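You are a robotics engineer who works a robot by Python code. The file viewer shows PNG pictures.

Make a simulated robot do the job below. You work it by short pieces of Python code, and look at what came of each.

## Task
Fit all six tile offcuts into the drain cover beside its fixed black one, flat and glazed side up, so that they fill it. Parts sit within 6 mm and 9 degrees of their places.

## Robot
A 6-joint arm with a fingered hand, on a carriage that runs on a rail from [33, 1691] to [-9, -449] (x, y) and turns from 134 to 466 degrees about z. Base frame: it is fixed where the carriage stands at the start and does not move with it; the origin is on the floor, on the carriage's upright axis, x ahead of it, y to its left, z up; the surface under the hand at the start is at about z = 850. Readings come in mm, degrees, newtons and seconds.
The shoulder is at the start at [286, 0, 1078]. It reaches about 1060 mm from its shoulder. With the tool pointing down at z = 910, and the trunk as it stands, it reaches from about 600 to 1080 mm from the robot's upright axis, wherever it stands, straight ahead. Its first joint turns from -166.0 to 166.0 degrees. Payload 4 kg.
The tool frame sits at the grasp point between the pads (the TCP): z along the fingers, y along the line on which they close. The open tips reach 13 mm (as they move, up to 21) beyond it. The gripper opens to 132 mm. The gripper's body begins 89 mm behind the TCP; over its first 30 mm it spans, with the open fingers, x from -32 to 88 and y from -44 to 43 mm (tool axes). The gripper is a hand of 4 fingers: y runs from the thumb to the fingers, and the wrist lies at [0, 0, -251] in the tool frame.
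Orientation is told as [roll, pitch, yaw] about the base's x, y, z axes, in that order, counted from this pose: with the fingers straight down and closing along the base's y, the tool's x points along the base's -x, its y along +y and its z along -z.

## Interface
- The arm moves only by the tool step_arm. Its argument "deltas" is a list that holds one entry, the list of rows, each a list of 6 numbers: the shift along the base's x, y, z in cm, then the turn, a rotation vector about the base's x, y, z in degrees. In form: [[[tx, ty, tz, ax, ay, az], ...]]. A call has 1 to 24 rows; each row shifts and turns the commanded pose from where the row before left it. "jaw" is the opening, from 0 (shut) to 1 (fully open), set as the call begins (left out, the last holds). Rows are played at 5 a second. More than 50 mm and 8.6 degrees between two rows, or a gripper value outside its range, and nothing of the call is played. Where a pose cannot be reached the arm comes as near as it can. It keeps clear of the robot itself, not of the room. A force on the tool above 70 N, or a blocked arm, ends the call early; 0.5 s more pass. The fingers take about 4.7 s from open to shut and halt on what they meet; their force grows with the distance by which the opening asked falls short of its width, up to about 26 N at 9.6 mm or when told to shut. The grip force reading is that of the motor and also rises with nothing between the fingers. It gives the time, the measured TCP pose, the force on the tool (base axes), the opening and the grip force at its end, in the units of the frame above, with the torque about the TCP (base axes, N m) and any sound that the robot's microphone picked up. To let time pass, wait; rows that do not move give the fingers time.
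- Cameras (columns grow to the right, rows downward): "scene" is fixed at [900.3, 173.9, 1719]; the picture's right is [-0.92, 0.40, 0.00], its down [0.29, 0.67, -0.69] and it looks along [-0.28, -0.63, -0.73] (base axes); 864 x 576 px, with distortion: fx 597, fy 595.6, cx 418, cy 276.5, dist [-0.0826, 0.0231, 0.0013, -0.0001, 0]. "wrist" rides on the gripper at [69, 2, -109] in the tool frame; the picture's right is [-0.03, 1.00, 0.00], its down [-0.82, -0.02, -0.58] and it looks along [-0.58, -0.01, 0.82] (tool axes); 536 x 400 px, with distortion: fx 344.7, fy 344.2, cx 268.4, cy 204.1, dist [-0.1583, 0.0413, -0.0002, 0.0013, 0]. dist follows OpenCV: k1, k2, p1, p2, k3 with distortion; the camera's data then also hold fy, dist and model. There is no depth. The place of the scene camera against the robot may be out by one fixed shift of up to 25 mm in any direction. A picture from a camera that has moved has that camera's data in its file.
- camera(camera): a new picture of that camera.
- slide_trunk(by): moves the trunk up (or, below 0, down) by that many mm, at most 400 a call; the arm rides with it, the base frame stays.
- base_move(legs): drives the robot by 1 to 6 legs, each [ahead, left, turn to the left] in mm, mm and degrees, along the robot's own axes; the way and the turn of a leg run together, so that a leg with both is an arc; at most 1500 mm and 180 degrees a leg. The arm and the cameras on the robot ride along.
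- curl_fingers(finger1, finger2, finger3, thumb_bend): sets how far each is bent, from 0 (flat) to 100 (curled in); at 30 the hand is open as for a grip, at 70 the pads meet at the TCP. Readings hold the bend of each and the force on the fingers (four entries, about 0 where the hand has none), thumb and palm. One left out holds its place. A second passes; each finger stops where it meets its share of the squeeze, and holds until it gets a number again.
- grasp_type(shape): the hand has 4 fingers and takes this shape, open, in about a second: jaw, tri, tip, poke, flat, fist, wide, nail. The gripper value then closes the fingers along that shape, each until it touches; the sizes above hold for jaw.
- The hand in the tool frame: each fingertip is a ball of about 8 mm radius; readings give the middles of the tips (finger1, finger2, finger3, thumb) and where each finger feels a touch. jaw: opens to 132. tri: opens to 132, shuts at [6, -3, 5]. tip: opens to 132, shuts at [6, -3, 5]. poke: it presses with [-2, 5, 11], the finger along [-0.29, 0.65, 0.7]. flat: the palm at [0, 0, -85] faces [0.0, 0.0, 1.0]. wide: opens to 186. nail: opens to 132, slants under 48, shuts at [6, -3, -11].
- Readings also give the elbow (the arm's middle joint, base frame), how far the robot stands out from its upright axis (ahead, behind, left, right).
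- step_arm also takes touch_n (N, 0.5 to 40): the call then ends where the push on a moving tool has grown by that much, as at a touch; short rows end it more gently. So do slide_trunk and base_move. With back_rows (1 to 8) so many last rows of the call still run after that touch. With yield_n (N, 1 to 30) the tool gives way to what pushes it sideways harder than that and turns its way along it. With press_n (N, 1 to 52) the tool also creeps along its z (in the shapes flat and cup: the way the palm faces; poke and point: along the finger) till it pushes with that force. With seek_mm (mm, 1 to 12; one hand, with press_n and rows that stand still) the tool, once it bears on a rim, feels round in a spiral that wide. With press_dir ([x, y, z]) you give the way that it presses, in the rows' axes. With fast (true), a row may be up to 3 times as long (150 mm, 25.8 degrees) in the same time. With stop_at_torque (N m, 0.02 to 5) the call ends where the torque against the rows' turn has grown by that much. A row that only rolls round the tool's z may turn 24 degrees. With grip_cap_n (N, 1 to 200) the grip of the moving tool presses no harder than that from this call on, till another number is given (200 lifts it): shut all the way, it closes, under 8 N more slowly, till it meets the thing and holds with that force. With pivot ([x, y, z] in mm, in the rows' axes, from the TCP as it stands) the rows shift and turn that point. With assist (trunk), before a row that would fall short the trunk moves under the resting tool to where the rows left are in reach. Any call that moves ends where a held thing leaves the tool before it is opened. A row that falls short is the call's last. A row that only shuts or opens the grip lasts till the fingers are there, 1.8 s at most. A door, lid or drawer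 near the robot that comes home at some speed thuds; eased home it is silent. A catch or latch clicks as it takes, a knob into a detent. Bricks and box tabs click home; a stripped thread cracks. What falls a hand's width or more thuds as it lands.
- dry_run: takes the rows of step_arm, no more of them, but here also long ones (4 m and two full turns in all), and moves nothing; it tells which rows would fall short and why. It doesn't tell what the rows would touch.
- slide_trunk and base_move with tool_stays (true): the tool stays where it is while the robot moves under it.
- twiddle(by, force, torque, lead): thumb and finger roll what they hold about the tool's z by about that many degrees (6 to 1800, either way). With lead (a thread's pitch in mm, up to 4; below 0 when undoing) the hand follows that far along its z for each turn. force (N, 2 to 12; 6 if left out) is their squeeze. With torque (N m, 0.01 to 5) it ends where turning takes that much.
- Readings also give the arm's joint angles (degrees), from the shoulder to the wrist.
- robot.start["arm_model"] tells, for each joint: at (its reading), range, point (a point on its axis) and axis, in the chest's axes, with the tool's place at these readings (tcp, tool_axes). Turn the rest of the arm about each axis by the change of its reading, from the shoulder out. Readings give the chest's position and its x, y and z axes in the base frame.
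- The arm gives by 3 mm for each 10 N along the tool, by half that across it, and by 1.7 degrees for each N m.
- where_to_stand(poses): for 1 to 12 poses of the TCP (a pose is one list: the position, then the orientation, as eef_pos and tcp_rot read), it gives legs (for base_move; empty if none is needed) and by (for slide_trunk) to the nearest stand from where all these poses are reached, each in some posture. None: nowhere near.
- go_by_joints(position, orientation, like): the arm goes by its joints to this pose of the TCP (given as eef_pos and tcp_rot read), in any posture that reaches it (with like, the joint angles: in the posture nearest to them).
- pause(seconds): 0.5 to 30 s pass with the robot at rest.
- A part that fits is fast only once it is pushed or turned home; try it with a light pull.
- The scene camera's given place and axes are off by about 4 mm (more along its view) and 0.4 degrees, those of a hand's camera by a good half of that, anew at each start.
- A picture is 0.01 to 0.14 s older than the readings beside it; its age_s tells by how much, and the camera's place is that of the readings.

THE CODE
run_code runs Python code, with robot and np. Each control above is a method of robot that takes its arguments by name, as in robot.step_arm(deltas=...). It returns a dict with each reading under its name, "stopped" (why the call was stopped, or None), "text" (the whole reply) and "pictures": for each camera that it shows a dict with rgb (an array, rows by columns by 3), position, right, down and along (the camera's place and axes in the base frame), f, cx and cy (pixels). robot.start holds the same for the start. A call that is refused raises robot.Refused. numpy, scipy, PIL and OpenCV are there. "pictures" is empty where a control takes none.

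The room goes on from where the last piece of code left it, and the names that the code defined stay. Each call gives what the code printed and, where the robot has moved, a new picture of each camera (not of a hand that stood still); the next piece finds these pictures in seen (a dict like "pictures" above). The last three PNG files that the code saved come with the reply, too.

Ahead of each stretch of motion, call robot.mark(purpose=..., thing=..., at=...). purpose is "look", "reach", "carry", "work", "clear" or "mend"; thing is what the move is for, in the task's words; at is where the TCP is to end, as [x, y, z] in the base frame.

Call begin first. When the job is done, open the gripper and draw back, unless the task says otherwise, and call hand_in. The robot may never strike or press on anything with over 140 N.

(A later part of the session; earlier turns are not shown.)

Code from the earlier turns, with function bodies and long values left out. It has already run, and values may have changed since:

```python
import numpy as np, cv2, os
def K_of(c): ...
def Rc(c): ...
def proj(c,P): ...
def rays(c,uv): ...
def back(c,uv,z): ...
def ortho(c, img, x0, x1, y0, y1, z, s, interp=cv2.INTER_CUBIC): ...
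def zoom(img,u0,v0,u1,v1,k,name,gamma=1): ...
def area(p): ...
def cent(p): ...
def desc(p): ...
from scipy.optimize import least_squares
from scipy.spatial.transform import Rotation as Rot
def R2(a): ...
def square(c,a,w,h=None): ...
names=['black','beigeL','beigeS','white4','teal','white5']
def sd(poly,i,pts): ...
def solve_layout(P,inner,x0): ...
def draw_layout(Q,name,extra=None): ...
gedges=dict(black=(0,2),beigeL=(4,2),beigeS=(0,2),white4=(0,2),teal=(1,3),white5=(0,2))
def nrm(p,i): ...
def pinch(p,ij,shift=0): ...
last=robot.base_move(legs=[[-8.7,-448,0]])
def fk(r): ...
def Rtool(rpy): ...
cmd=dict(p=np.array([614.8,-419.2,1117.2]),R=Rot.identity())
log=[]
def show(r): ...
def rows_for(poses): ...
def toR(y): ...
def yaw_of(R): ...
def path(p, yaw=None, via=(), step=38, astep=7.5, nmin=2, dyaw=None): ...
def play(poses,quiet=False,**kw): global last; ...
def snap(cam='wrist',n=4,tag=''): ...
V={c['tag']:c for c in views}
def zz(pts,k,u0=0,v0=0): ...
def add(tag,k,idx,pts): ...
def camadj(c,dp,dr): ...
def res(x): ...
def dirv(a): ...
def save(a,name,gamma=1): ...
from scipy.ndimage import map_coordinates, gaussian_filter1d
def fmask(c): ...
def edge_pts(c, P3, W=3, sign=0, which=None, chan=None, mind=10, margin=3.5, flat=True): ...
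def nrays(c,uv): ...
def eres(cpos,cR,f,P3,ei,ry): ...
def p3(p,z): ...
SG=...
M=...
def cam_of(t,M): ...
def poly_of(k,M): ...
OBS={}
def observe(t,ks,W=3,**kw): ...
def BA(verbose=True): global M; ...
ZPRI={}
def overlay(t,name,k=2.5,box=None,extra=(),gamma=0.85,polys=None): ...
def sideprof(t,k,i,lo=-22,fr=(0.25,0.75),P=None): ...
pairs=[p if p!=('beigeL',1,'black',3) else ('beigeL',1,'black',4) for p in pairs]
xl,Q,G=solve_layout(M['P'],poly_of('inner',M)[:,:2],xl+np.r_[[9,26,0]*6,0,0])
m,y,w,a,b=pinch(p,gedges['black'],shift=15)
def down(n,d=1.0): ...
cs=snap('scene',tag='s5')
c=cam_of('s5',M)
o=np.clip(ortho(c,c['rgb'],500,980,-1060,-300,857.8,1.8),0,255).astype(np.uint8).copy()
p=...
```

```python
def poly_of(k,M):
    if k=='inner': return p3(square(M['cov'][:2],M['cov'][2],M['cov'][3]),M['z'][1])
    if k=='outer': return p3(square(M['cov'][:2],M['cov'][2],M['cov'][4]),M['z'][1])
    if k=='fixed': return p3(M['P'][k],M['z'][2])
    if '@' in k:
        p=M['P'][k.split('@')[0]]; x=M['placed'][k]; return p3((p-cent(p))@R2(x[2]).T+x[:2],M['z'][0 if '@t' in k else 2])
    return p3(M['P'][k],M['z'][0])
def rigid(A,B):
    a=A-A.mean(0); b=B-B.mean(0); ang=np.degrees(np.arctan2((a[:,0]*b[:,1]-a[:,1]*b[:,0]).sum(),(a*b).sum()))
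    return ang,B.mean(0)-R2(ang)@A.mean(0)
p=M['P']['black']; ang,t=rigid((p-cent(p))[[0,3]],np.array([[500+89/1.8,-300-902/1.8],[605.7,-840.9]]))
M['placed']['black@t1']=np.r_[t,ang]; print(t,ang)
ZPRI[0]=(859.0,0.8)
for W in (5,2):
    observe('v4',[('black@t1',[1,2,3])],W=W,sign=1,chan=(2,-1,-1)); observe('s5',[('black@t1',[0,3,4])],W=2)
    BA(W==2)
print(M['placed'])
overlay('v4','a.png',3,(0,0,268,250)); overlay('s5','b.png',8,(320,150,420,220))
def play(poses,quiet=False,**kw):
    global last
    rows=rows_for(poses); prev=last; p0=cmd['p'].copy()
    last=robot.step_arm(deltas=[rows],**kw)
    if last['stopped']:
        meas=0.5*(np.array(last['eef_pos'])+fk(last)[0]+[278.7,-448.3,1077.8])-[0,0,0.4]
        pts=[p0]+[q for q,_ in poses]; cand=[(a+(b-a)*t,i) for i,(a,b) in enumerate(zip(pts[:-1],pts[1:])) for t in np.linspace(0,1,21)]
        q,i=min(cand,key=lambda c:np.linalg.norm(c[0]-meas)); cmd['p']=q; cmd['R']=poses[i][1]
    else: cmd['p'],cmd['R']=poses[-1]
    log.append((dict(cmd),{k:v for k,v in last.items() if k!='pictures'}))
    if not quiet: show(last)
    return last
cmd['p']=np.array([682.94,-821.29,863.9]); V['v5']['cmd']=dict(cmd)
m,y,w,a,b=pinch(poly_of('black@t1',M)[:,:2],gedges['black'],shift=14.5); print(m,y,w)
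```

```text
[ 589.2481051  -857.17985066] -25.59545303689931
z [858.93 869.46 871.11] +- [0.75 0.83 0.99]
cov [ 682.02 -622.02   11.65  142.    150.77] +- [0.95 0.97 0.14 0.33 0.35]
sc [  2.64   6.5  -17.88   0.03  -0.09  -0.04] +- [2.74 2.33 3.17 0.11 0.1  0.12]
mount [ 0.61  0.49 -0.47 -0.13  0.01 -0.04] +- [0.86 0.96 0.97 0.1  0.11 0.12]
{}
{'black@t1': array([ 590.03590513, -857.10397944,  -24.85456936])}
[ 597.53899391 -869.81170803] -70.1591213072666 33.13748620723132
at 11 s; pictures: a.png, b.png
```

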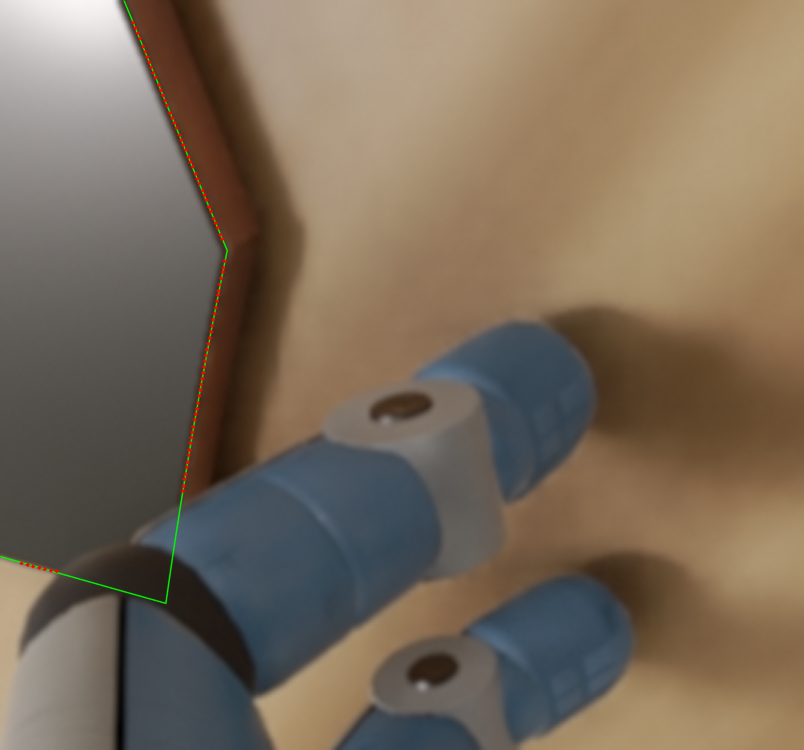

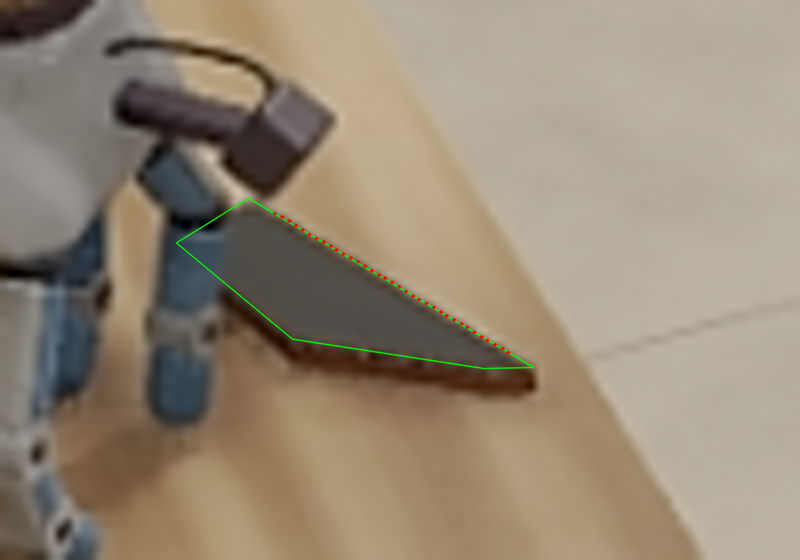

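```python
robot.mark(purpose='mend',thing='black tile offcut',at=[float(m[0]),float(m[1]),866])
ps=path(np.r_[m,884],y,via=[cmd['p']+[0,0,50],np.r_[m,915]],step=22); print(len(ps))
play(ps)
c=snap(tag='v6')
for W in (4,2):
    observe('v6',['black@t1','teal'],W=W); BA(W==2)
m,y,w,a,b=pinch(poly_of('black@t1',M)[:,:2],gedges['black'],shift=14.5); print(m,y,w,M['dv']['v6'])
overlay('v6','a.png')
```

```text
8
stopped None; clock 13.4; eef_pos [597.2, -869.6, 883.8]; tcp_rot [-0.2, 0.0, -70.0]; wrist_force [-1.2, 0.6, -0.7]; moment [0.02, 0.0, -0.02]; width 48.1; finger_force 0.0; bend [56.0, 56.0, 56.0, 55.0]; finger forces [0.0, 0.0, 0.0, 0.1, 0.0, 0.0]; fingertips [[18.2, 32.6, 4.7], [-18.5, 32.3, 4.9], [-18.5, -31.4, 5.7], [18.1, -32.2, 4.7]]; joint angles [52.8, 33.5, 0.0, 109.0, -0.3, 37.6, -72.4]; chest position [279.0, -448.3, 1078.4]; 
  * joints allow a turn about the tool's z of [240.0, -100.0]
  cmd [ 597.54 -869.81  884.  ] [  0.     0.   -70.16] fk [ 318.4 -420.8 -193.8]
z [858.93 869.52 871.18] +- [0.75 0.83 0.99]
cov [ 681.98 -621.72   11.67  142.13  150.91] +- [0.87 0.87 0.13 0.3  0.33]
sc [  2.48   7.88 -17.11   0.02  -0.08  -0.01] +- [2.62 2.07 2.97 0.1  0.1  0.12]
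mount [ 0.86  0.27 -0.94 -0.14  0.01 -0.06] +- [0.79 0.91 0.84 0.1  0.1  0.11]
{}
[ 596.96819051 -869.12174165] -70.310890480035 33.29720272287702 [ 0.20677582  0.01805505  0.15713103 -0.0003384  -0.00193606  0.03359983]
at 13 s; pictures: scene, wrist, a.png
```

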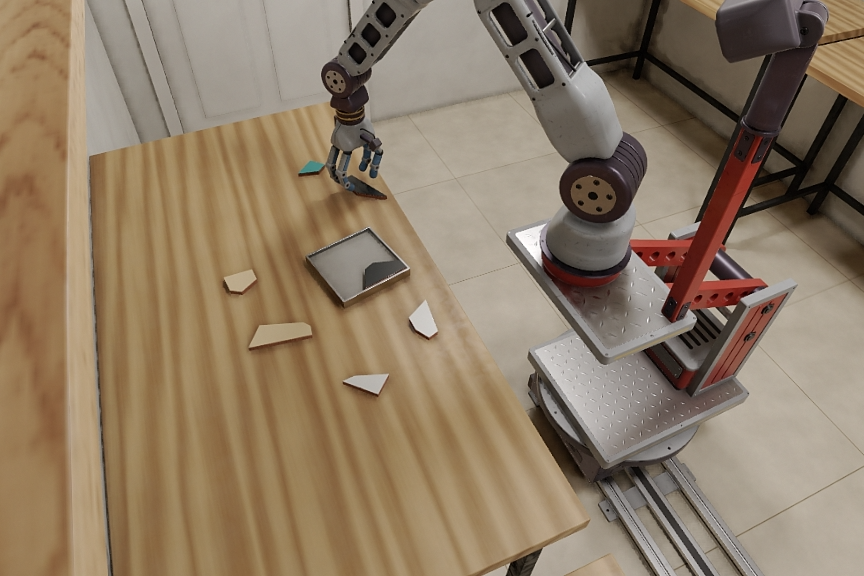

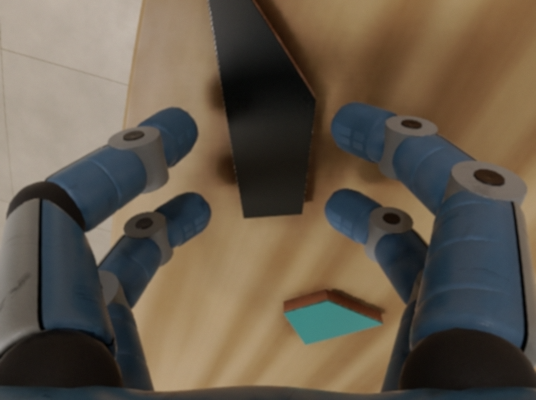

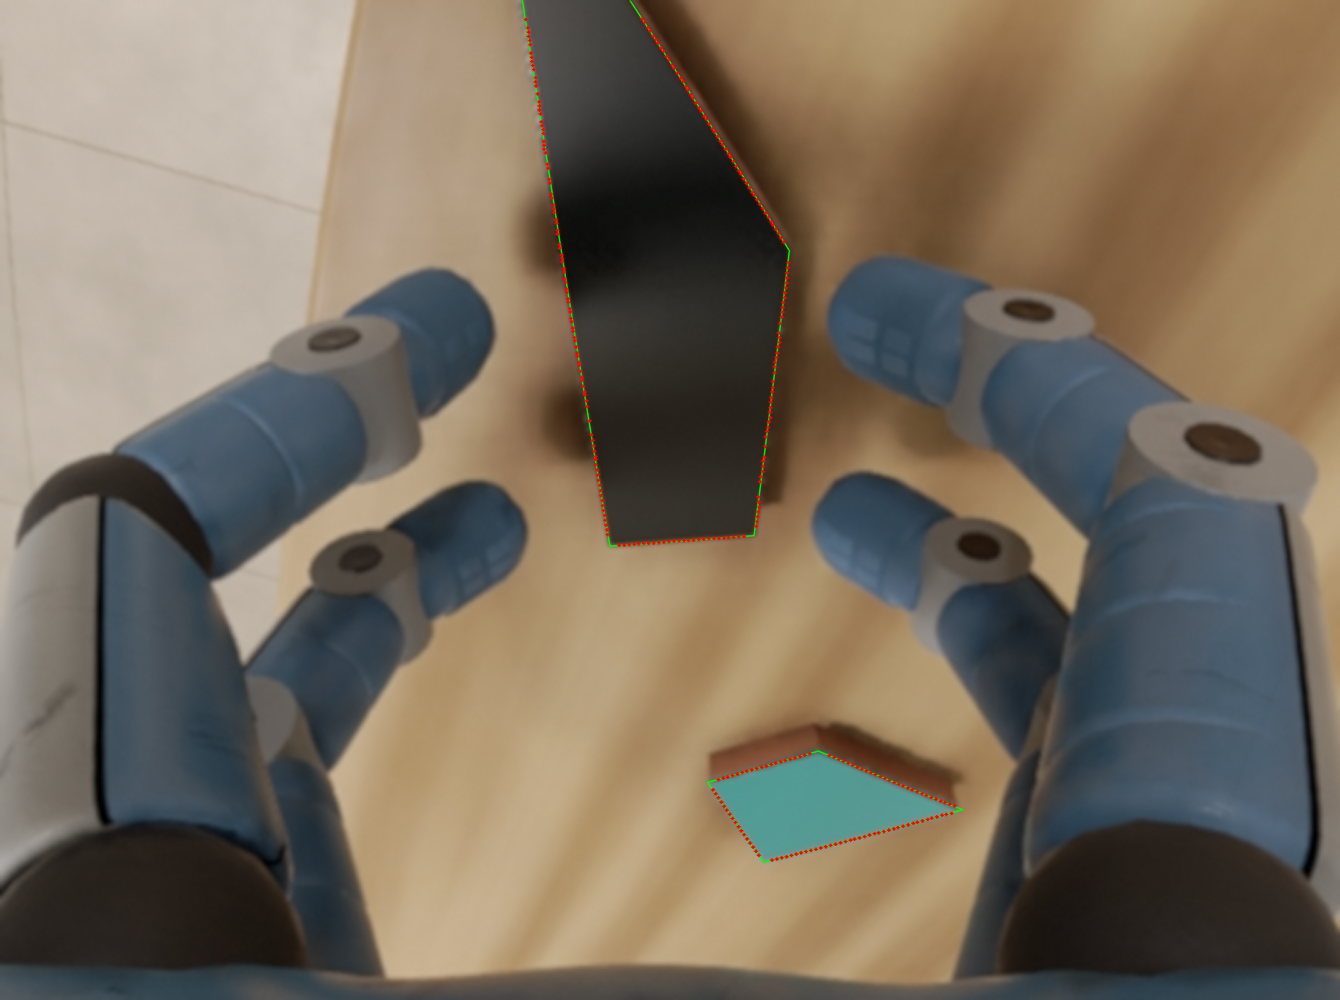

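```python
def still(n): return [(cmd['p'].copy(),cmd['R'])]*n
robot.mark(purpose='reach',thing='black tile offcut',at=[float(m[0]),float(m[1]),865.5])
play(path(np.r_[m,865.5],y,step=8),jaw=42/132)
c=snap(tag='v7'); observe('v7',['black@t1'],W=4); n=len(OBS.get(('v7','black@t1'),[[]])[0]); print('edge pts',n,c['position'])
if n>60:
    play(still(4),jaw=0,grip_cap_n=8)
c=snap(tag='v8'); print(c['position'])
zoom(c['rgb'],0,0,536,400,2.5,'z.png')
```

```text
stopped None; clock 14.6; eef_pos [595.4, -870.3, 865.2]; tcp_rot [-0.2, 0.0, -70.0]; wrist_force [-0.1, 0.0, 0.3]; moment [-0.01, -0.05, 0.02]; width 42.2; finger_force 0.0; bend [58.0, 58.0, 58.0, 57.0]; finger forces [0.1, 0.1, 0.0, 0.0, 0.1, 0.0]; fingertips [[18.2, 29.2, 4.6], [-17.4, 28.6, 4.1], [-17.8, -28.7, 5.2], [18.1, -28.9, 5.3]]; joint angles [52.8, 35.3, 0.0, 109.3, -0.3, 35.4, -72.4]; chest position [279.1, -448.3, 1078.4]; 
  * joints allow a turn about the tool's z of [240.0, -100.0]
  cmd [ 596.97 -869.12  865.5 ] [  0.     0.   -70.31] fk [ 318.7 -421.2 -211.7]
edge pts 32 [ 575.3 -802.4  975.3]
[ 575.3 -802.4  975.3]
at 15 s; pictures: scene, wrist, z.png
```

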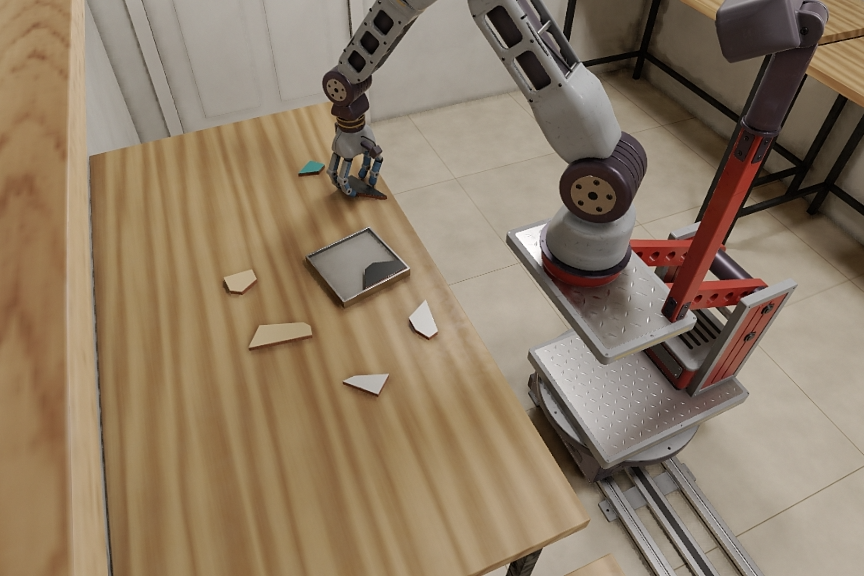

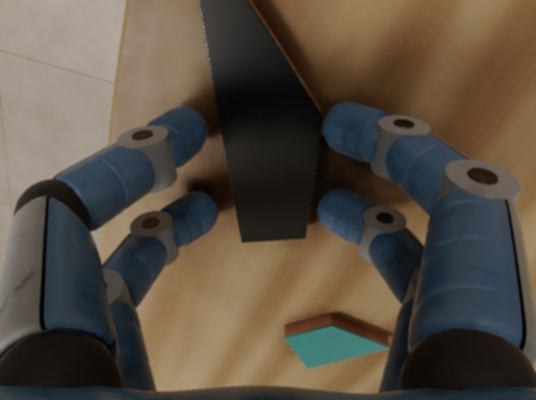

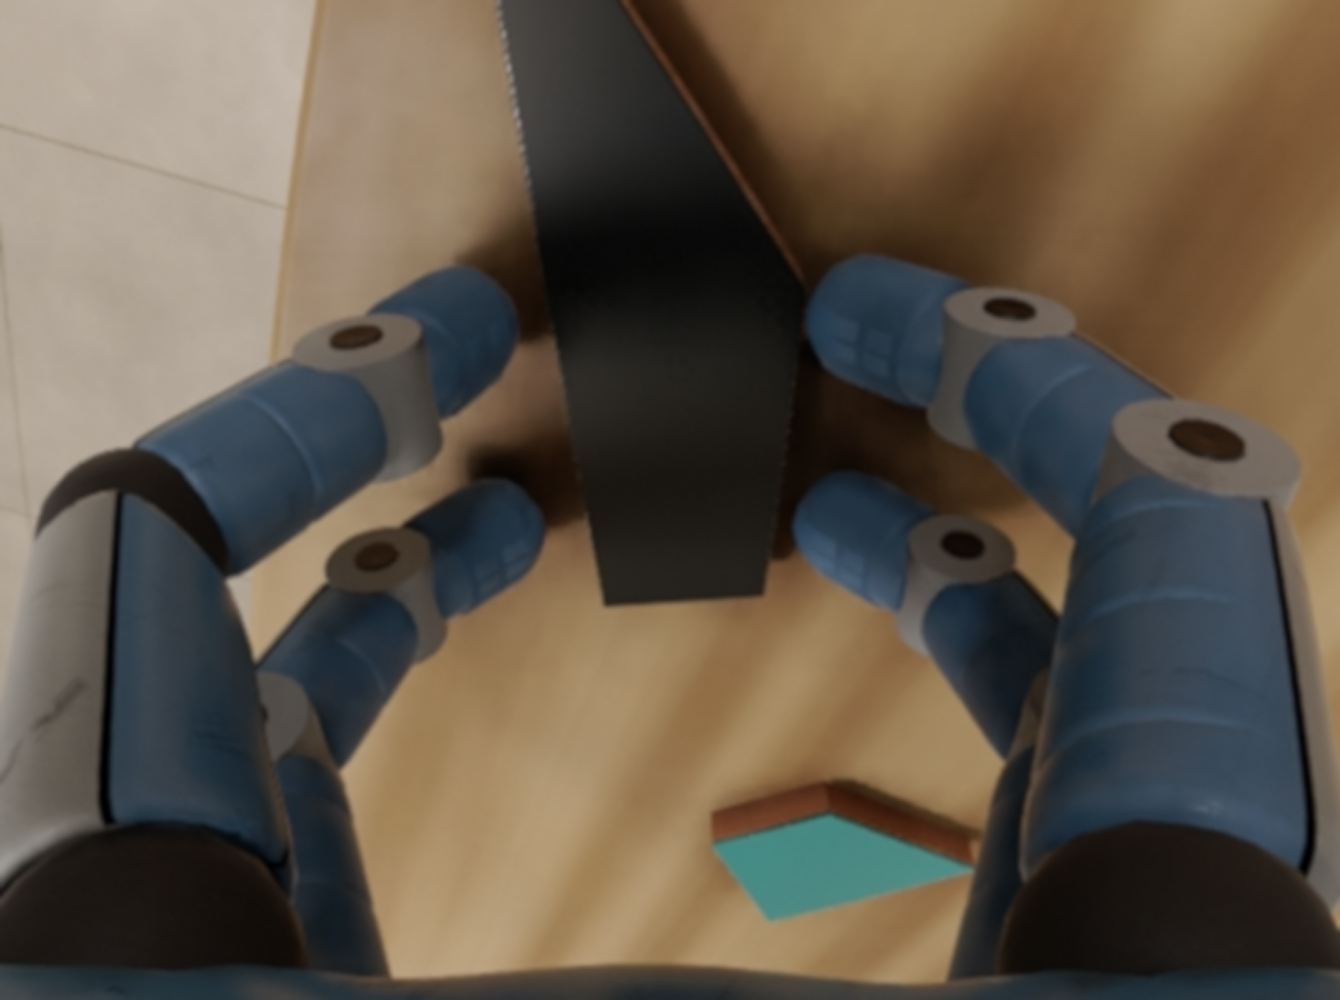

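```python
OBS.pop(('v7','black@t1'))
c=cam_of('v7',M)
print(back(c,zz([(518,322),(806,322),(553,322),(800,322),(544,525),(794,525),(590,525),(773,525)],2.5),859.5).round(1))
q=cmd['p']+np.r_[1.8*dirv(y+90),0]
play([(q,cmd['R'])]*4,jaw=0,grip_cap_n=8)
c=snap(tag='v8'); print(c['position'])
zoom(c['rgb'],0,0,536,400,2.5,'z.png',0.8)
```

```text
[[ 570.  -855.7  859.5]
 [ 609.6 -842.3  859.5]
 [ 574.8 -854.1  859.5]
 [ 608.8 -842.6  859.5]
 [ 582.4 -890.2  859.5]
 [ 622.3 -876.6  859.5]
 [ 589.8 -887.7  859.5]
 [ 619.  -877.7  859.5]]
stopped None; clock 15.9; eef_pos [597.9, -868.1, 865.4]; tcp_rot [-0.2, 0.0, -70.0]; wrist_force [-0.8, 0.0, 0.0]; moment [0.0, 0.02, 0.01]; width 32.6; finger_force 8.0; bend [60.0, 62.0, 62.0, 60.0]; finger forces [5.7, 5.6, 5.3, 0.0, 5.8, 0.0]; fingertips [[18.2, 24.9, 5.3], [-18.0, 22.4, 5.4], [-18.3, -20.2, 5.1], [17.5, -24.3, 4.2]]; joint angles [52.5, 35.4, 0.0, 109.4, -0.4, 35.3, -72.2]; chest position [279.1, -448.3, 1078.4]; 
  * mean force [-0.01, -0.23, 0.22]
  * touch [[19.1, 19.2, 5.1], [-18.6, 15.2, 5.5], [-18.3, -15.3, 4.5], [18.4, -17.9, 4.4]]
  * joints allow a turn about the tool's z of [240.0, -100.0]
  cmd [ 598.66 -868.52  865.5 ] [  0.     0.   -70.31] fk [ 320.2 -418.9 -213.1]
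[ 575.8 -803.6  972.8]
at 16 s; pictures: scene, wrist, z.png
```

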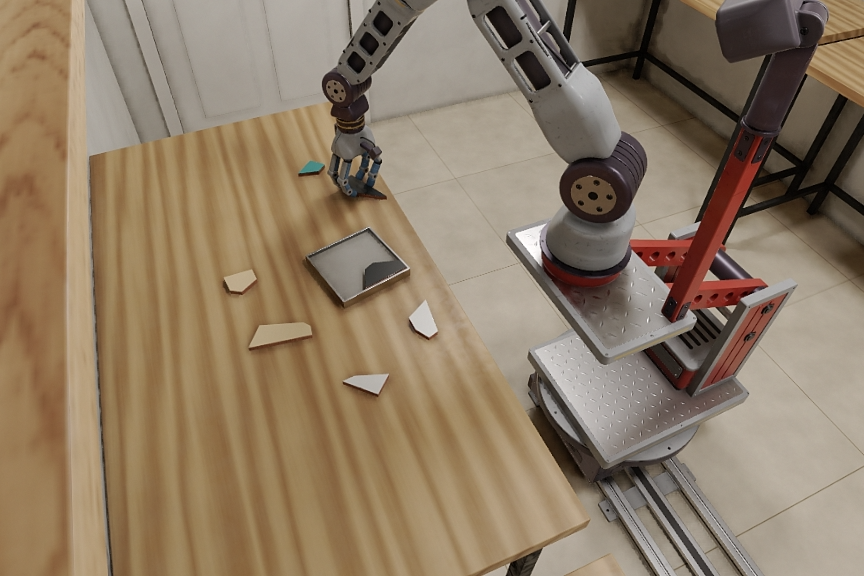

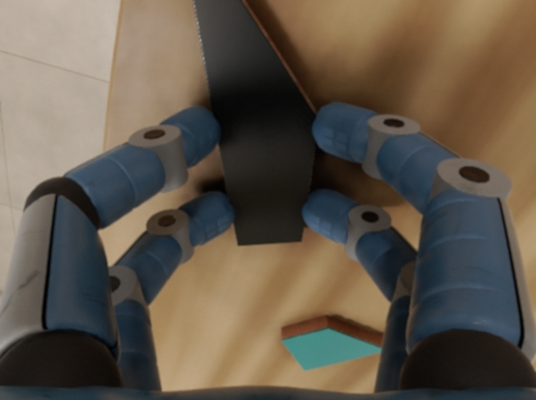

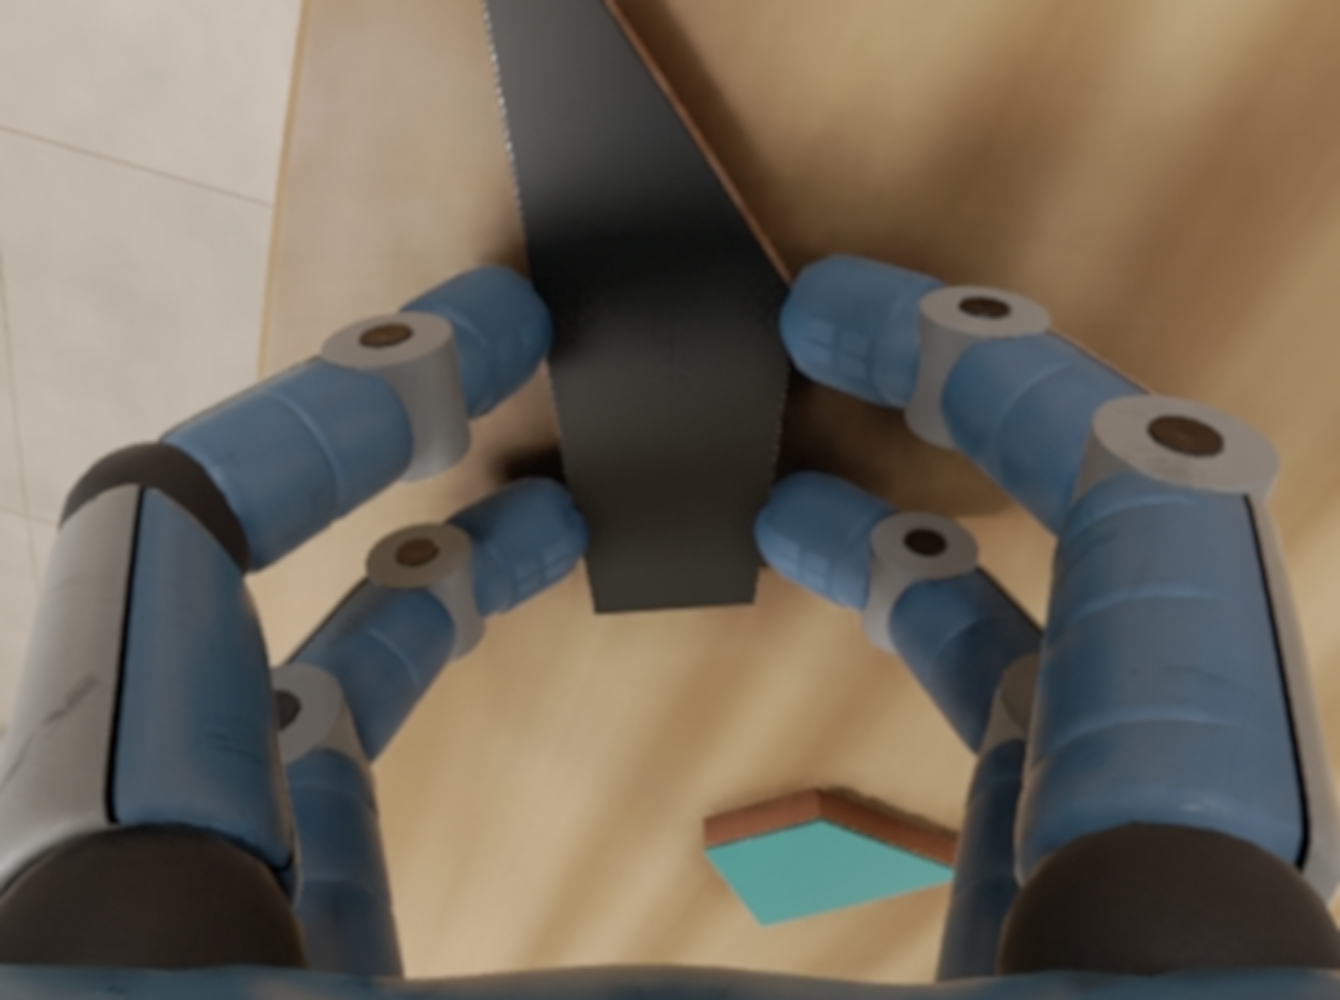

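```python
def fmask(c):
    if 'mask2' in c: return c['mask2']
    a=c['rgb']; m=((a[...,2]>a[...,0]+10)&(a[...,2]>a[...,1]+4)).astype(np.uint8)
    m=cv2.morphologyEx(m,cv2.MORPH_OPEN,np.ones((3,3),np.uint8)); E=lambda n:cv2.getStructuringElement(cv2.MORPH_ELLIPSE,(n,n))
    if c['cam']=='wrist':
        l=m.copy(); l[:,268:]=0; r=m.copy(); r[:,:268]=0
        m=cv2.morphologyEx(l,cv2.MORPH_CLOSE,np.ones((1,45),np.uint8))|cv2.morphologyEx(r,cv2.MORPH_CLOSE,np.ones((1,45),np.uint8))
        m[330:,:125]=1; m[330:,400:]=1; m[380:]=1; m[175:,:75]=1; m[160:,480:]=1
    else: m=cv2.morphologyEx(m,cv2.MORPH_CLOSE,E(15))
    c['mask2']=cv2.dilate(m,E(13)); return c['mask2']
def inhand(t,k,P3,which=None,sig=(5,5,1.0,1.5,1.5,5),Ws=(5,2.5,2),**kw):
    # P3: first guess of the held tile's top face in the base frame
    fmask(V[t]); c=cam_of(t,M); c0=P3.mean(0); x=np.zeros(6)
    f=lambda x:(P3-c0)@Rot.from_rotvec(np.radians(x[3:])).as_matrix().T+c0+x[:3]
    for W in Ws:
        e=edge_pts(c,f(x),W=W,which=which,**{**SG[k],**kw}); ei=e[:,0].astype(int); ry=nrays(c,e[:,1:3]); w=np.sqrt(np.minimum(1,6/np.bincount(ei)[ei]))/0.25
        s=least_squares(lambda x:np.r_[eres(c['position'],Rc(c),c['f'],f(x),ei,ry)*w,x/np.array(sig)],x,loss='soft_l1'); x=s.x
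    print('inhand',t,x.round(2),'n',np.bincount(ei),'rms',np.sqrt(np.mean((s.fun[:-6]/w)**2)).round(2))
    return f(x)
def tocam(t,P): c=cam_of(t,M); return (P-c['position'])@Rc(c).T
def fromcam(t,q): c=cam_of(t,M); return q@np.linalg.inv(Rc(c).T)+c['position']
OBS.pop(('v4','black@t1'),None)
observe('v8',['teal'],W=4); observe('v7',['teal',('black@t1',[1,2,3])],W=4); BA()
print(M['dv']['v7'].round(2),M['dv']['v8'].round(2),cam_of('v7',M)['position'],cam_of('v8',M)['position'])
H=inhand('v8','black',poly_of('black@t1',M),sig=(5,5,.5,.3,.3,5)); Hc=tocam('v8',H)
sideprof('v8','teal',2);sideprof('v8','teal',3)
xl,Q,G=solve_layout(M['P'],poly_of('inner',M)[:,:2],xl); print(xl.round(2))
def goal_for(H,T):
    ang,t=rigid(H[:,:2],T); return R2(ang)@cmd['p'][:2]+t,yaw_of(cmd['R'])+ang
out=0.4*(dirv(11.67)+dirv(11.67-90))
g,gy=goal_for(H,Q['black']+out); print(g,gy)
robot.mark(purpose='carry',thing='black tile offcut',at=[float(g[0]),float(g[1]),883])
ps=path(np.r_[g,889],gy,via=[cmd['p']+[0,0,70],np.r_[g,930]],step=28,astep=7); print(len(ps),[p[0].round(0) for p in ps])
```

```text
z [858.85 869.4  871.06] +- [0.75 0.83 0.99]
cov [ 682.35 -622.23   11.67  142.08  150.85] +- [0.89 0.89 0.14 0.3  0.33]
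sc [  2.8    6.55 -17.7    0.04  -0.08  -0.01] +- [2.58 2.13 2.9  0.09 0.1  0.12]
mount [ 0.67  1.03 -0.37 -0.1  -0.01 -0.07] +- [0.83 0.92 0.83 0.1  0.11 0.11]
{}
[-0.69 -0.87 -0.03 -0.02  0.09 -0.16] [ 0.04  0.32  0.1  -0.02  0.01  0.05] [ 575.45497961 -803.64359687  976.15924146] [ 576.67350589 -803.66022605  973.79252864]
inhand v8 [ 0.87 -0.77 -0.44  0.09  0.04 -0.07] n [63 29  5 62] rms 0.23
v8 teal 2 [(0.5, 12.699999809265137), (-5.25, 1.600000023841858), (-9.75, 2.200000047683716), (-12.75, 10.100000381469727)]
v8 teal 3 [(0.25, 12.0), (-5.5, 2.0), (-9.25, 7.400000095367432), (-12.75, 3.0)]
[ 714.03 -671.4    52.94  635.34 -646.27  110.27  727.65 -626.81    4.71  726.26 -567.47  -32.08  699.7  -588.5    84.89  675.06 -638.35    9.46    1.4
    1.32]
[ 727.08778349 -666.34009371] 7.670080921780553
14 [array([ 599., -868.,  872.]), array([ 603., -862.,  885.]), array([ 612., -847.,  899.]), array([ 624., -829.,  908.]), array([ 636., -810.,  913.]), array([ 648., -792.,  917.]), array([ 660., -772.,  919.]), array([ 672., -753.,  919.]), array([ 684., -734.,  918.]), array([ 696., -715.,  916.]), array([ 708., -696.,  912.]), array([ 720., -678.,  905.]), array([ 726., -668.,  895.]), array([ 727., -666.,  889.])]
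at 16 s; pictures: none, as the robot has not moved
```

```python
play(ps)
c=snap(tag='v9'); print(c['position'])
cs=snap('scene',tag='s9')
H=inhand('v9','black',fromcam('v9',Hc))
overlay('v9','a.png',extra=[poly_of('inner',M),poly_of('outer',M),poly_of('fixed',M),H])
```

```text
stopped None; clock 19.2; eef_pos [727.0, -666.4, 889.4]; tcp_rot [0.1, 0.0, 7.7]; wrist_force [-0.6, -1.0, -0.4]; moment [-0.02, -0.02, -0.01]; width 32.7; finger_force 8.5; bend [60.0, 62.0, 62.0, 60.0]; finger forces [6.3, 6.4, 6.1, 0.0, 6.4, 0.0]; fingertips [[18.2, 24.9, 5.3], [-18.0, 22.4, 5.4], [-17.3, -20.7, 3.7], [18.4, -22.8, 5.3]]; joint angles [25.8, 30.3, 0.0, 114.2, 0.0, 35.6, -123.6]; chest position [279.1, -448.3, 1078.4]; 
  * touch [[19.1, 19.1, 4.7], [-17.8, 16.2, 4.9], [-18.3, -15.2, 3.8], [19.5, -17.8, 5.4]]
  * joints allow a turn about the tool's z of [290.0, -50.0]
  cmd [ 727.09 -666.34  889.  ] [0.   0.   7.67] fk [ 449.3 -217.2 -188.3]
[ 657.8 -674.1  998.2]
inhand v9 [-0.12 -0.18 -1.21  0.76 -1.45  0.31] n [35 29 13 61] rms 0.23
at 19 s; pictures: scene, wrist, a.png
```

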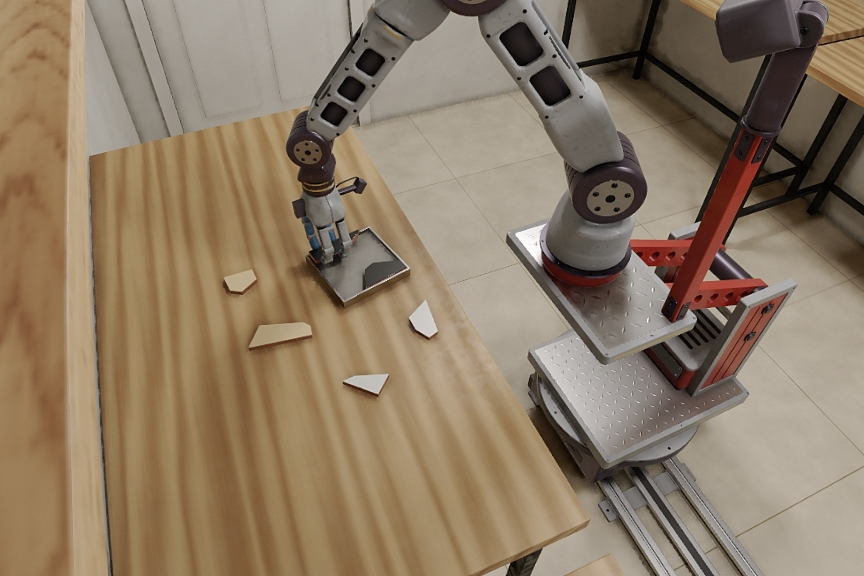

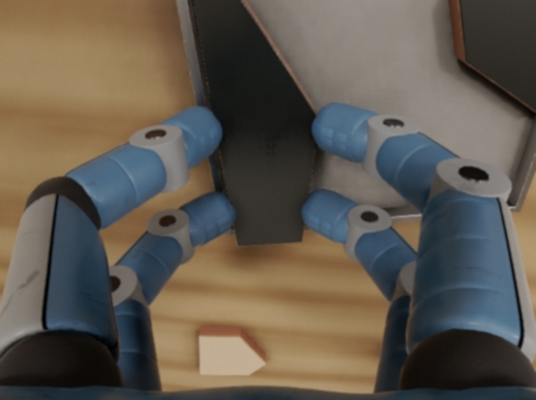

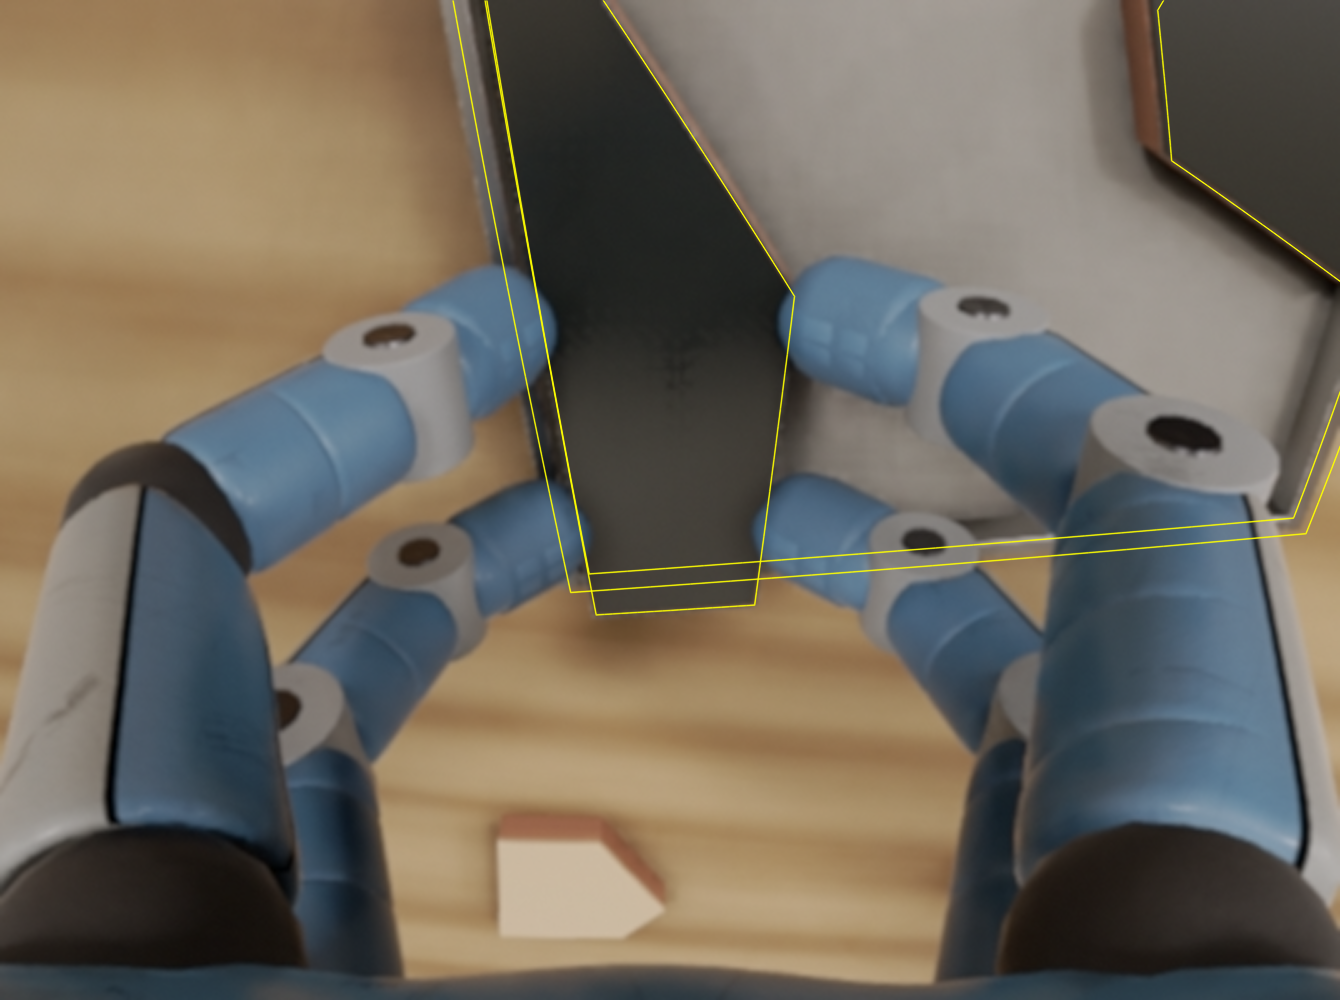

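```python
import inspect
DVS=[.7]*3+[.12]*3
def BA(verbose=True,its=4):
    global M
    ts=sorted({t for t,k in OBS})
    for t in ts:
        if V[t]['cam']=='wrist': M['dv'].setdefault(t,np.zeros(6))
    slots=[('z',None),('cov',None),('sc',None),('mount',None)]+[(g,k) for g in('P','dv','placed') for k in M[g]]
    get=lambda m,s:m[s[0]] if s[1] is None else m[s[0]][s[1]]
    x0=np.concatenate([get(M,s).ravel() for s in slots]); idx={};o=0
    for s in slots: n=get(M,s).size; idx[s]=np.arange(o,o+n); o+=n
    def un(x):
        m=dict(P={},dv={},placed={})
        for s in slots:
            v=x[idx[s]].reshape(get(M,s).shape)
            if s[1] is None: m[s[0]]=v
            else: m[s[0]][s[1]]=v
        return m
    mu=x0.copy(); sg=np.full(len(x0),10.)
    mu[idx[('sc',None)]]=0; sg[idx[('sc',None)]]=[15]*3+[.3]*3
    mu[idx[('mount',None)]]=0; sg[idx[('mount',None)]]=[1.5,1.5,2.5]+[.2]*3
    for t in M['dv']: mu[idx[('dv',t)]]=0; sg[idx[('dv',t)]]=DVS
    for i,(a,b) in ZPRI.items(): mu[i]=a; sg[i]=b
    keys=list(OBS); wts={}
    for key in keys:
        ei=OBS[key][0]; n=np.bincount(ei)[ei]; wts[key]=np.sqrt(np.minimum(1,4/n))/(0.3 if V[key[0]]['cam']=='wrist' else 0.4)/(1.5 if key[1]=='outer' else 1)
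    def block(m,key,cams):
        t,k=key
        if t not in cams: c=cam_of(t,m); cams[t]=(c['position'],Rc(c),c['f'])
        if k not in cams: cams[k]=poly_of(k,m)
        return eres(*cams[t],cams[k],*OBS[key][:2],glaze=GL.get(k.split('@')[0],0))*wts[key]
    def dep(s,key):
        t,k=key
        return s[0]=='z' or (s[0]=='cov' and k in('inner','outer')) or (s[0]=='sc' and V[t]['cam']=='scene') or (s[0]=='mount' and V[t]['cam']=='wrist') or (s[0]=='P' and s[1]==k.split('@')[0]) or (s[0]=='dv' and s[1]==t) or (s[0]=='placed' and s[1]==k)
    x=x0.copy(); off=np.r_[0,np.cumsum([len(OBS[k][0]) for k in keys])]; wall=np.concatenate([wts[k] for k in keys])
    for it in range(its):
        m=un(x); cams={}; r=np.concatenate([block(m,k,cams) for k in keys])
        if it<2:
            J=np.zeros((len(r),len(x)))
            for s in slots:
                ds=[j for j,k in enumerate(keys) if dep(s,k)]
                for i in idx[s]:
                    xx=x.copy(); xx[i]+=1e-4; mm=un(xx); cams={}
                    for j in ds: J[off[j]:off[j+1],i]=(block(mm,keys[j],cams)-r[off[j]:off[j+1]])/1e-4
        w=1/(1+(r/wall/(0.6 if it else 5))**2)
        H=J.T@(J*w[:,None])+np.diag(1/sg**2); x=x-np.linalg.solve(H,J.T@(w*r)+(x-mu)/sg**2)
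    M=un(x); sd_=np.sqrt(np.diag(np.linalg.inv(H)))
    if verbose:
        for s in slots[:4]: print(s[0],get(M,s).round(2),'+-',sd_[idx[s]].round(2))
        cams={}
        print({k:round(float(np.sqrt(np.mean((block(M,k,cams)/wts[k])**2))),2) for k in keys if np.sqrt(np.mean((block(M,k,cams)/wts[k])**2))>0.45})
        t=list(M['dv'])[-1]; print(t,M['dv'][t].round(2))
GL=dict(black=0.6,fixed=0.6)
def eres(cpos,cR,f,P3,ei,ry,glaze=0):
    A=P3-cpos; B=np.roll(A,-1,0)
    if glaze:
        near=(A[:,0]*B[:,1]-A[:,1]*B[:,0])<0; d=np.outer(near,[0,0,glaze]); A=A-d; B=B-d
    n=np.cross(A@cR.T,B@cR.T); n/=np.linalg.norm(n[:,:2],axis=1)[:,None]
    return f*np.sum(n[ei]*ry,1)
def observe_add(t,k,which,W=3,box=None,**kw):
    fmask(V[t]); c=cam_of(t,M)
    if box is not None:
        mk=np.ones_like(c['mask2']); mk[box[1]:box[3],box[0]:box[2]]=0; c['mask2']=mk
    e=edge_pts(c,poly_of(k,M),W=W,which=which,**{**SG[k.split('@')[0]],**kw})
    if not len(e): print('none',t,k,which); return
    new=(e[:,0].astype(int),nrays(c,e[:,1:3]),e[:,1:3])
    if (t,k) in OBS:
        old=OBS[(t,k)]; keep=~np.isin(old[0],which); new=tuple(np.concatenate([a[keep],b]) for a,b in zip(old,new))
    OBS[(t,k)]=new
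observe('v9',['beigeS'],W=5); observe_add('v9','outer',[1],W=7,box=(150,0,230,85),mind=8); observe_add('v9','fixed',[2],W=5,chan=(2,-1,-1)); observe_add('v9','fixed',[3],W=4,sign=-1); BA(False)
observe('v9',['beigeS'],W=2); observe_add('v9','outer',[1],W=2,box=(150,0,230,85),mind=8); observe_add('v9','inner',[1],W=2,box=(150,0,230,85)); observe_add('v9','inner',[2],W=2,box=(394,200,420,230)); BA()
H=inhand('v9','black',fromcam('v9',Hc))
overlay('v9','a.png',extra=[H])
def rimgap(P): 
    I=poly_of('inner',M)[:,:2]; return np.array([-sd(I,i,P[:,:2]) for i in range(4)])
print(H.round(1)); print(rimgap(H).round(2))
```

```text
z [858.86 868.13 871.52] +- [0.75 0.8  0.85]
cov [ 683.26 -623.18   11.58  142.76  151.14] +- [0.68 0.7  0.13 0.31 0.33]
sc [  3.68   5.23 -18.05   0.05  -0.12  -0.08] +- [2.67 2.03 2.97 0.09 0.1  0.12]
mount [ 1.12  1.42  0.48 -0.11 -0.06  0.01] +- [0.68 0.81 0.79 0.09 0.1  0.11]
{('v9', 'outer'): 0.48}
v9 [-0.18  0.51  0.55  0.08  0.05 -0.02]
inhand v9 [-0.12 -0.18 -1.22  0.76 -1.46  0.31] n [35 29 13 61] rms 0.23
[[ 650.9 -697.5  880.8]
 [ 764.4 -674.2  883.6]
 [ 758.6 -646.3  884. ]
 [ 701.6 -649.8  882.7]
 [ 658.6 -686.   881.2]]
[[ 24.72 140.62 140.6   84.02  34.63]
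 [  5.05   5.11  33.62  41.62  14.75]
 [118.04   2.14   2.16  58.74 108.12]
 [137.7  137.65 109.13 101.14 128.01]]
at 19 s; pictures: a.png
```

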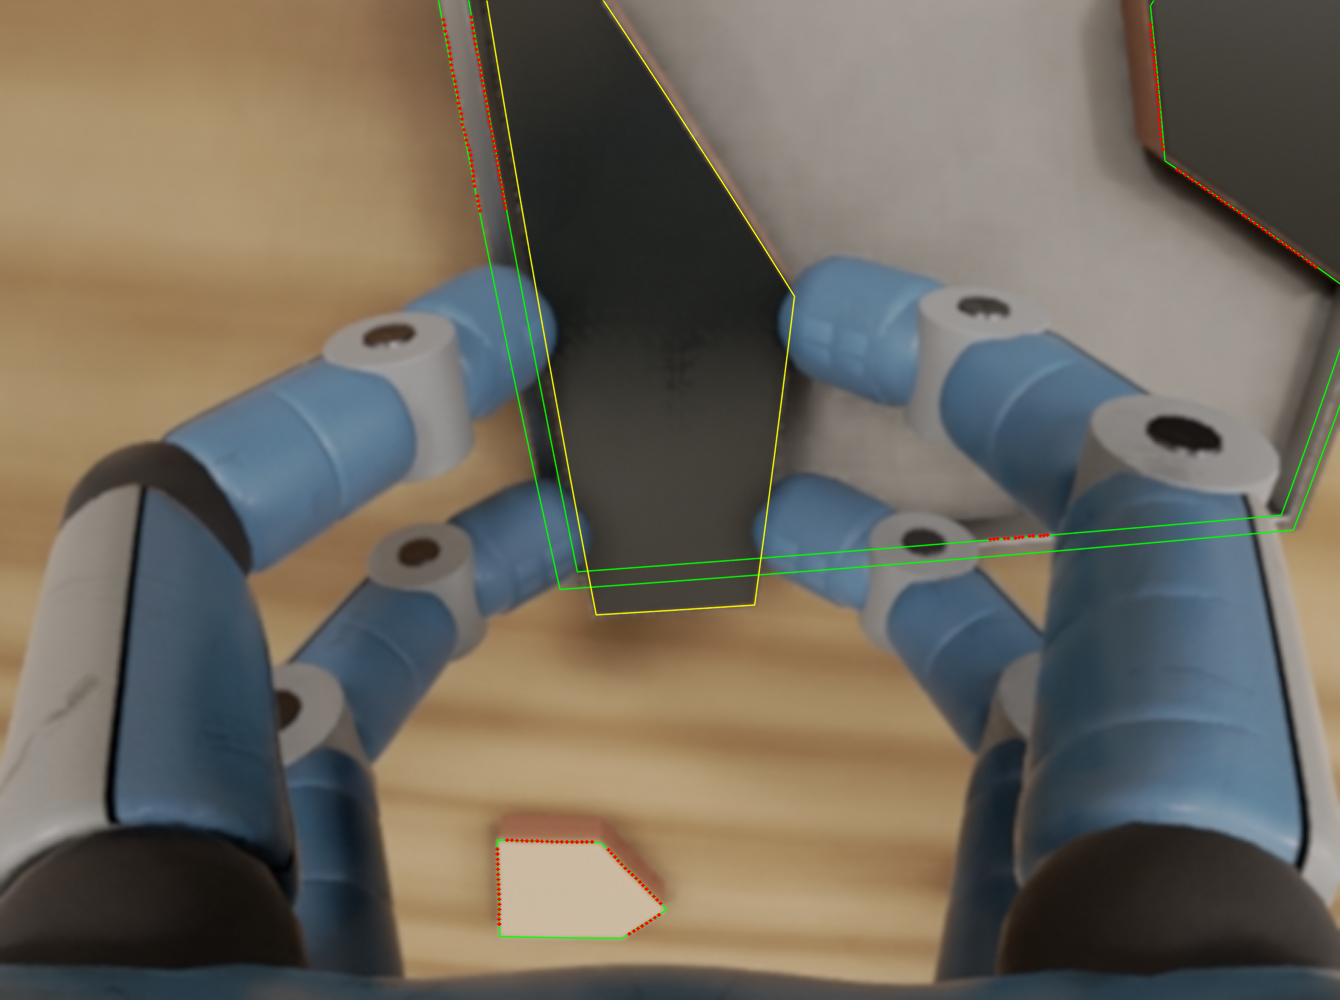

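```python
eu,ev=dirv(11.6),dirv(101.6)
q=cmd['p']+np.r_[-3.4*ev+0.3*eu,-2.5]
ps=[(cmd['p']*0.4+q*0.6,cmd['R']),(q,cmd['R'])]+[(q-[0,0,d],cmd['R']) for d in (1.3,2.5,3.5,4.3)]
play(ps,touch_n=2.5)
c=snap(tag='v10'); print(c['position'])
t='v10'
observe(t,['beigeS'],W=5); observe_add(t,'outer',[1],W=7,box=(150,0,230,85),mind=8); observe_add(t,'fixed',[2],W=6,chan=(2,-1,-1)); observe_add(t,'fixed',[3],W=4,sign=-1); BA(False)
observe(t,['beigeS'],W=2); observe_add(t,'outer',[1],W=2,box=(150,0,230,85),mind=8);  observe_add(t,'inner',[2],W=2,box=(394,200,420,240)); BA()
Hc=tocam('v9',inhand('v9','black',fromcam('v9',Hc)))
H=inhand(t,'black',fromcam(t,Hc))
overlay(t,'a.png',extra=[H]); print(H.round(1)); print(rimgap(H).round(2))
```

```text
stopped stopped in row 5: the force on the tool changed by as much as was asked; the commanded pose now lies on the row's line, as far along as the tool got; clock 20.8; eef_pos [727.9, -668.2, 883.1]; tcp_rot [0.1, 0.0, 7.7]; wrist_force [-0.4, -0.1, -0.7]; moment [0.0, -0.03, -0.01]; width 32.7; finger_force 7.4; bend [60.0, 62.0, 63.0, 60.0]; finger forces [6.3, 6.9, 7.2, 0.1, 6.5, 0.0]; fingertips [[18.2, 24.9, 5.3], [-18.0, 22.4, 5.4], [-17.3, -20.7, 3.7], [18.4, -22.8, 5.3]]; joint angles [26.1, 31.1, 0.0, 114.0, 0.1, 35.0, -123.8]; chest position [279.1, -448.3, 1078.4]; 
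  * touch [[19.1, 18.9, 5.2], [-18.1, 16.7, 4.6], [-18.6, -14.7, 5.0], [19.0, -18.0, 5.3]]
  * joints allow a turn about the tool's z of [290.0, -50.0]
  * stopped in row 5 the force on the tool changed by as much as was asked; the commanded pose now lies on the row's line, as far along as the tool got
  cmd [ 728.07 -669.61  882.84] [0.   0.   7.67] fk [ 449.9 -220.1 -194.4]
[ 659.  -676.1  993.8]
z [858.9  868.09 871.43] +- [0.74 0.8  0.84]
cov [ 683.3  -622.93   11.57  142.76  151.13] +- [0.59 0.62 0.13 0.3  0.32]
sc [  3.74   5.21 -17.29   0.08  -0.14  -0.09] +- [2.64 1.93 2.91 0.09 0.1  0.12]
mount [ 1.24  1.15  0.47 -0.1  -0.03  0.03] +- [0.62 0.76 0.76 0.09 0.1  0.11]
{('v9', 'outer'): 0.45}
v10 [-0.37 -0.14 -0.43  0.08  0.15  0.02]
inhand v9 [-0.12 -0.18 -1.22  0.76 -1.46  0.31] n [35 29 13 61] rms 0.23
inhand v10 [-0.54 -0.24  0.31  0.01 -0.49  0.4 ] n [57 29  6 63] rms 0.32
[[ 651.2 -700.9  875.1]
 [ 764.6 -677.   878.9]
 [ 758.7 -649.1  879.2]
 [ 701.7 -652.9  877.4]
 [ 658.9 -689.4  875.5]]
[[ 24.34 140.19 140.01  83.41  34.19]
 [  1.43   2.14  30.66  38.33  11.18]
 [118.43   2.57   2.75  59.36 108.57]
 [141.33 140.62 112.1  104.43 131.58]]
at 21 s; pictures: scene, wrist, a.png
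```

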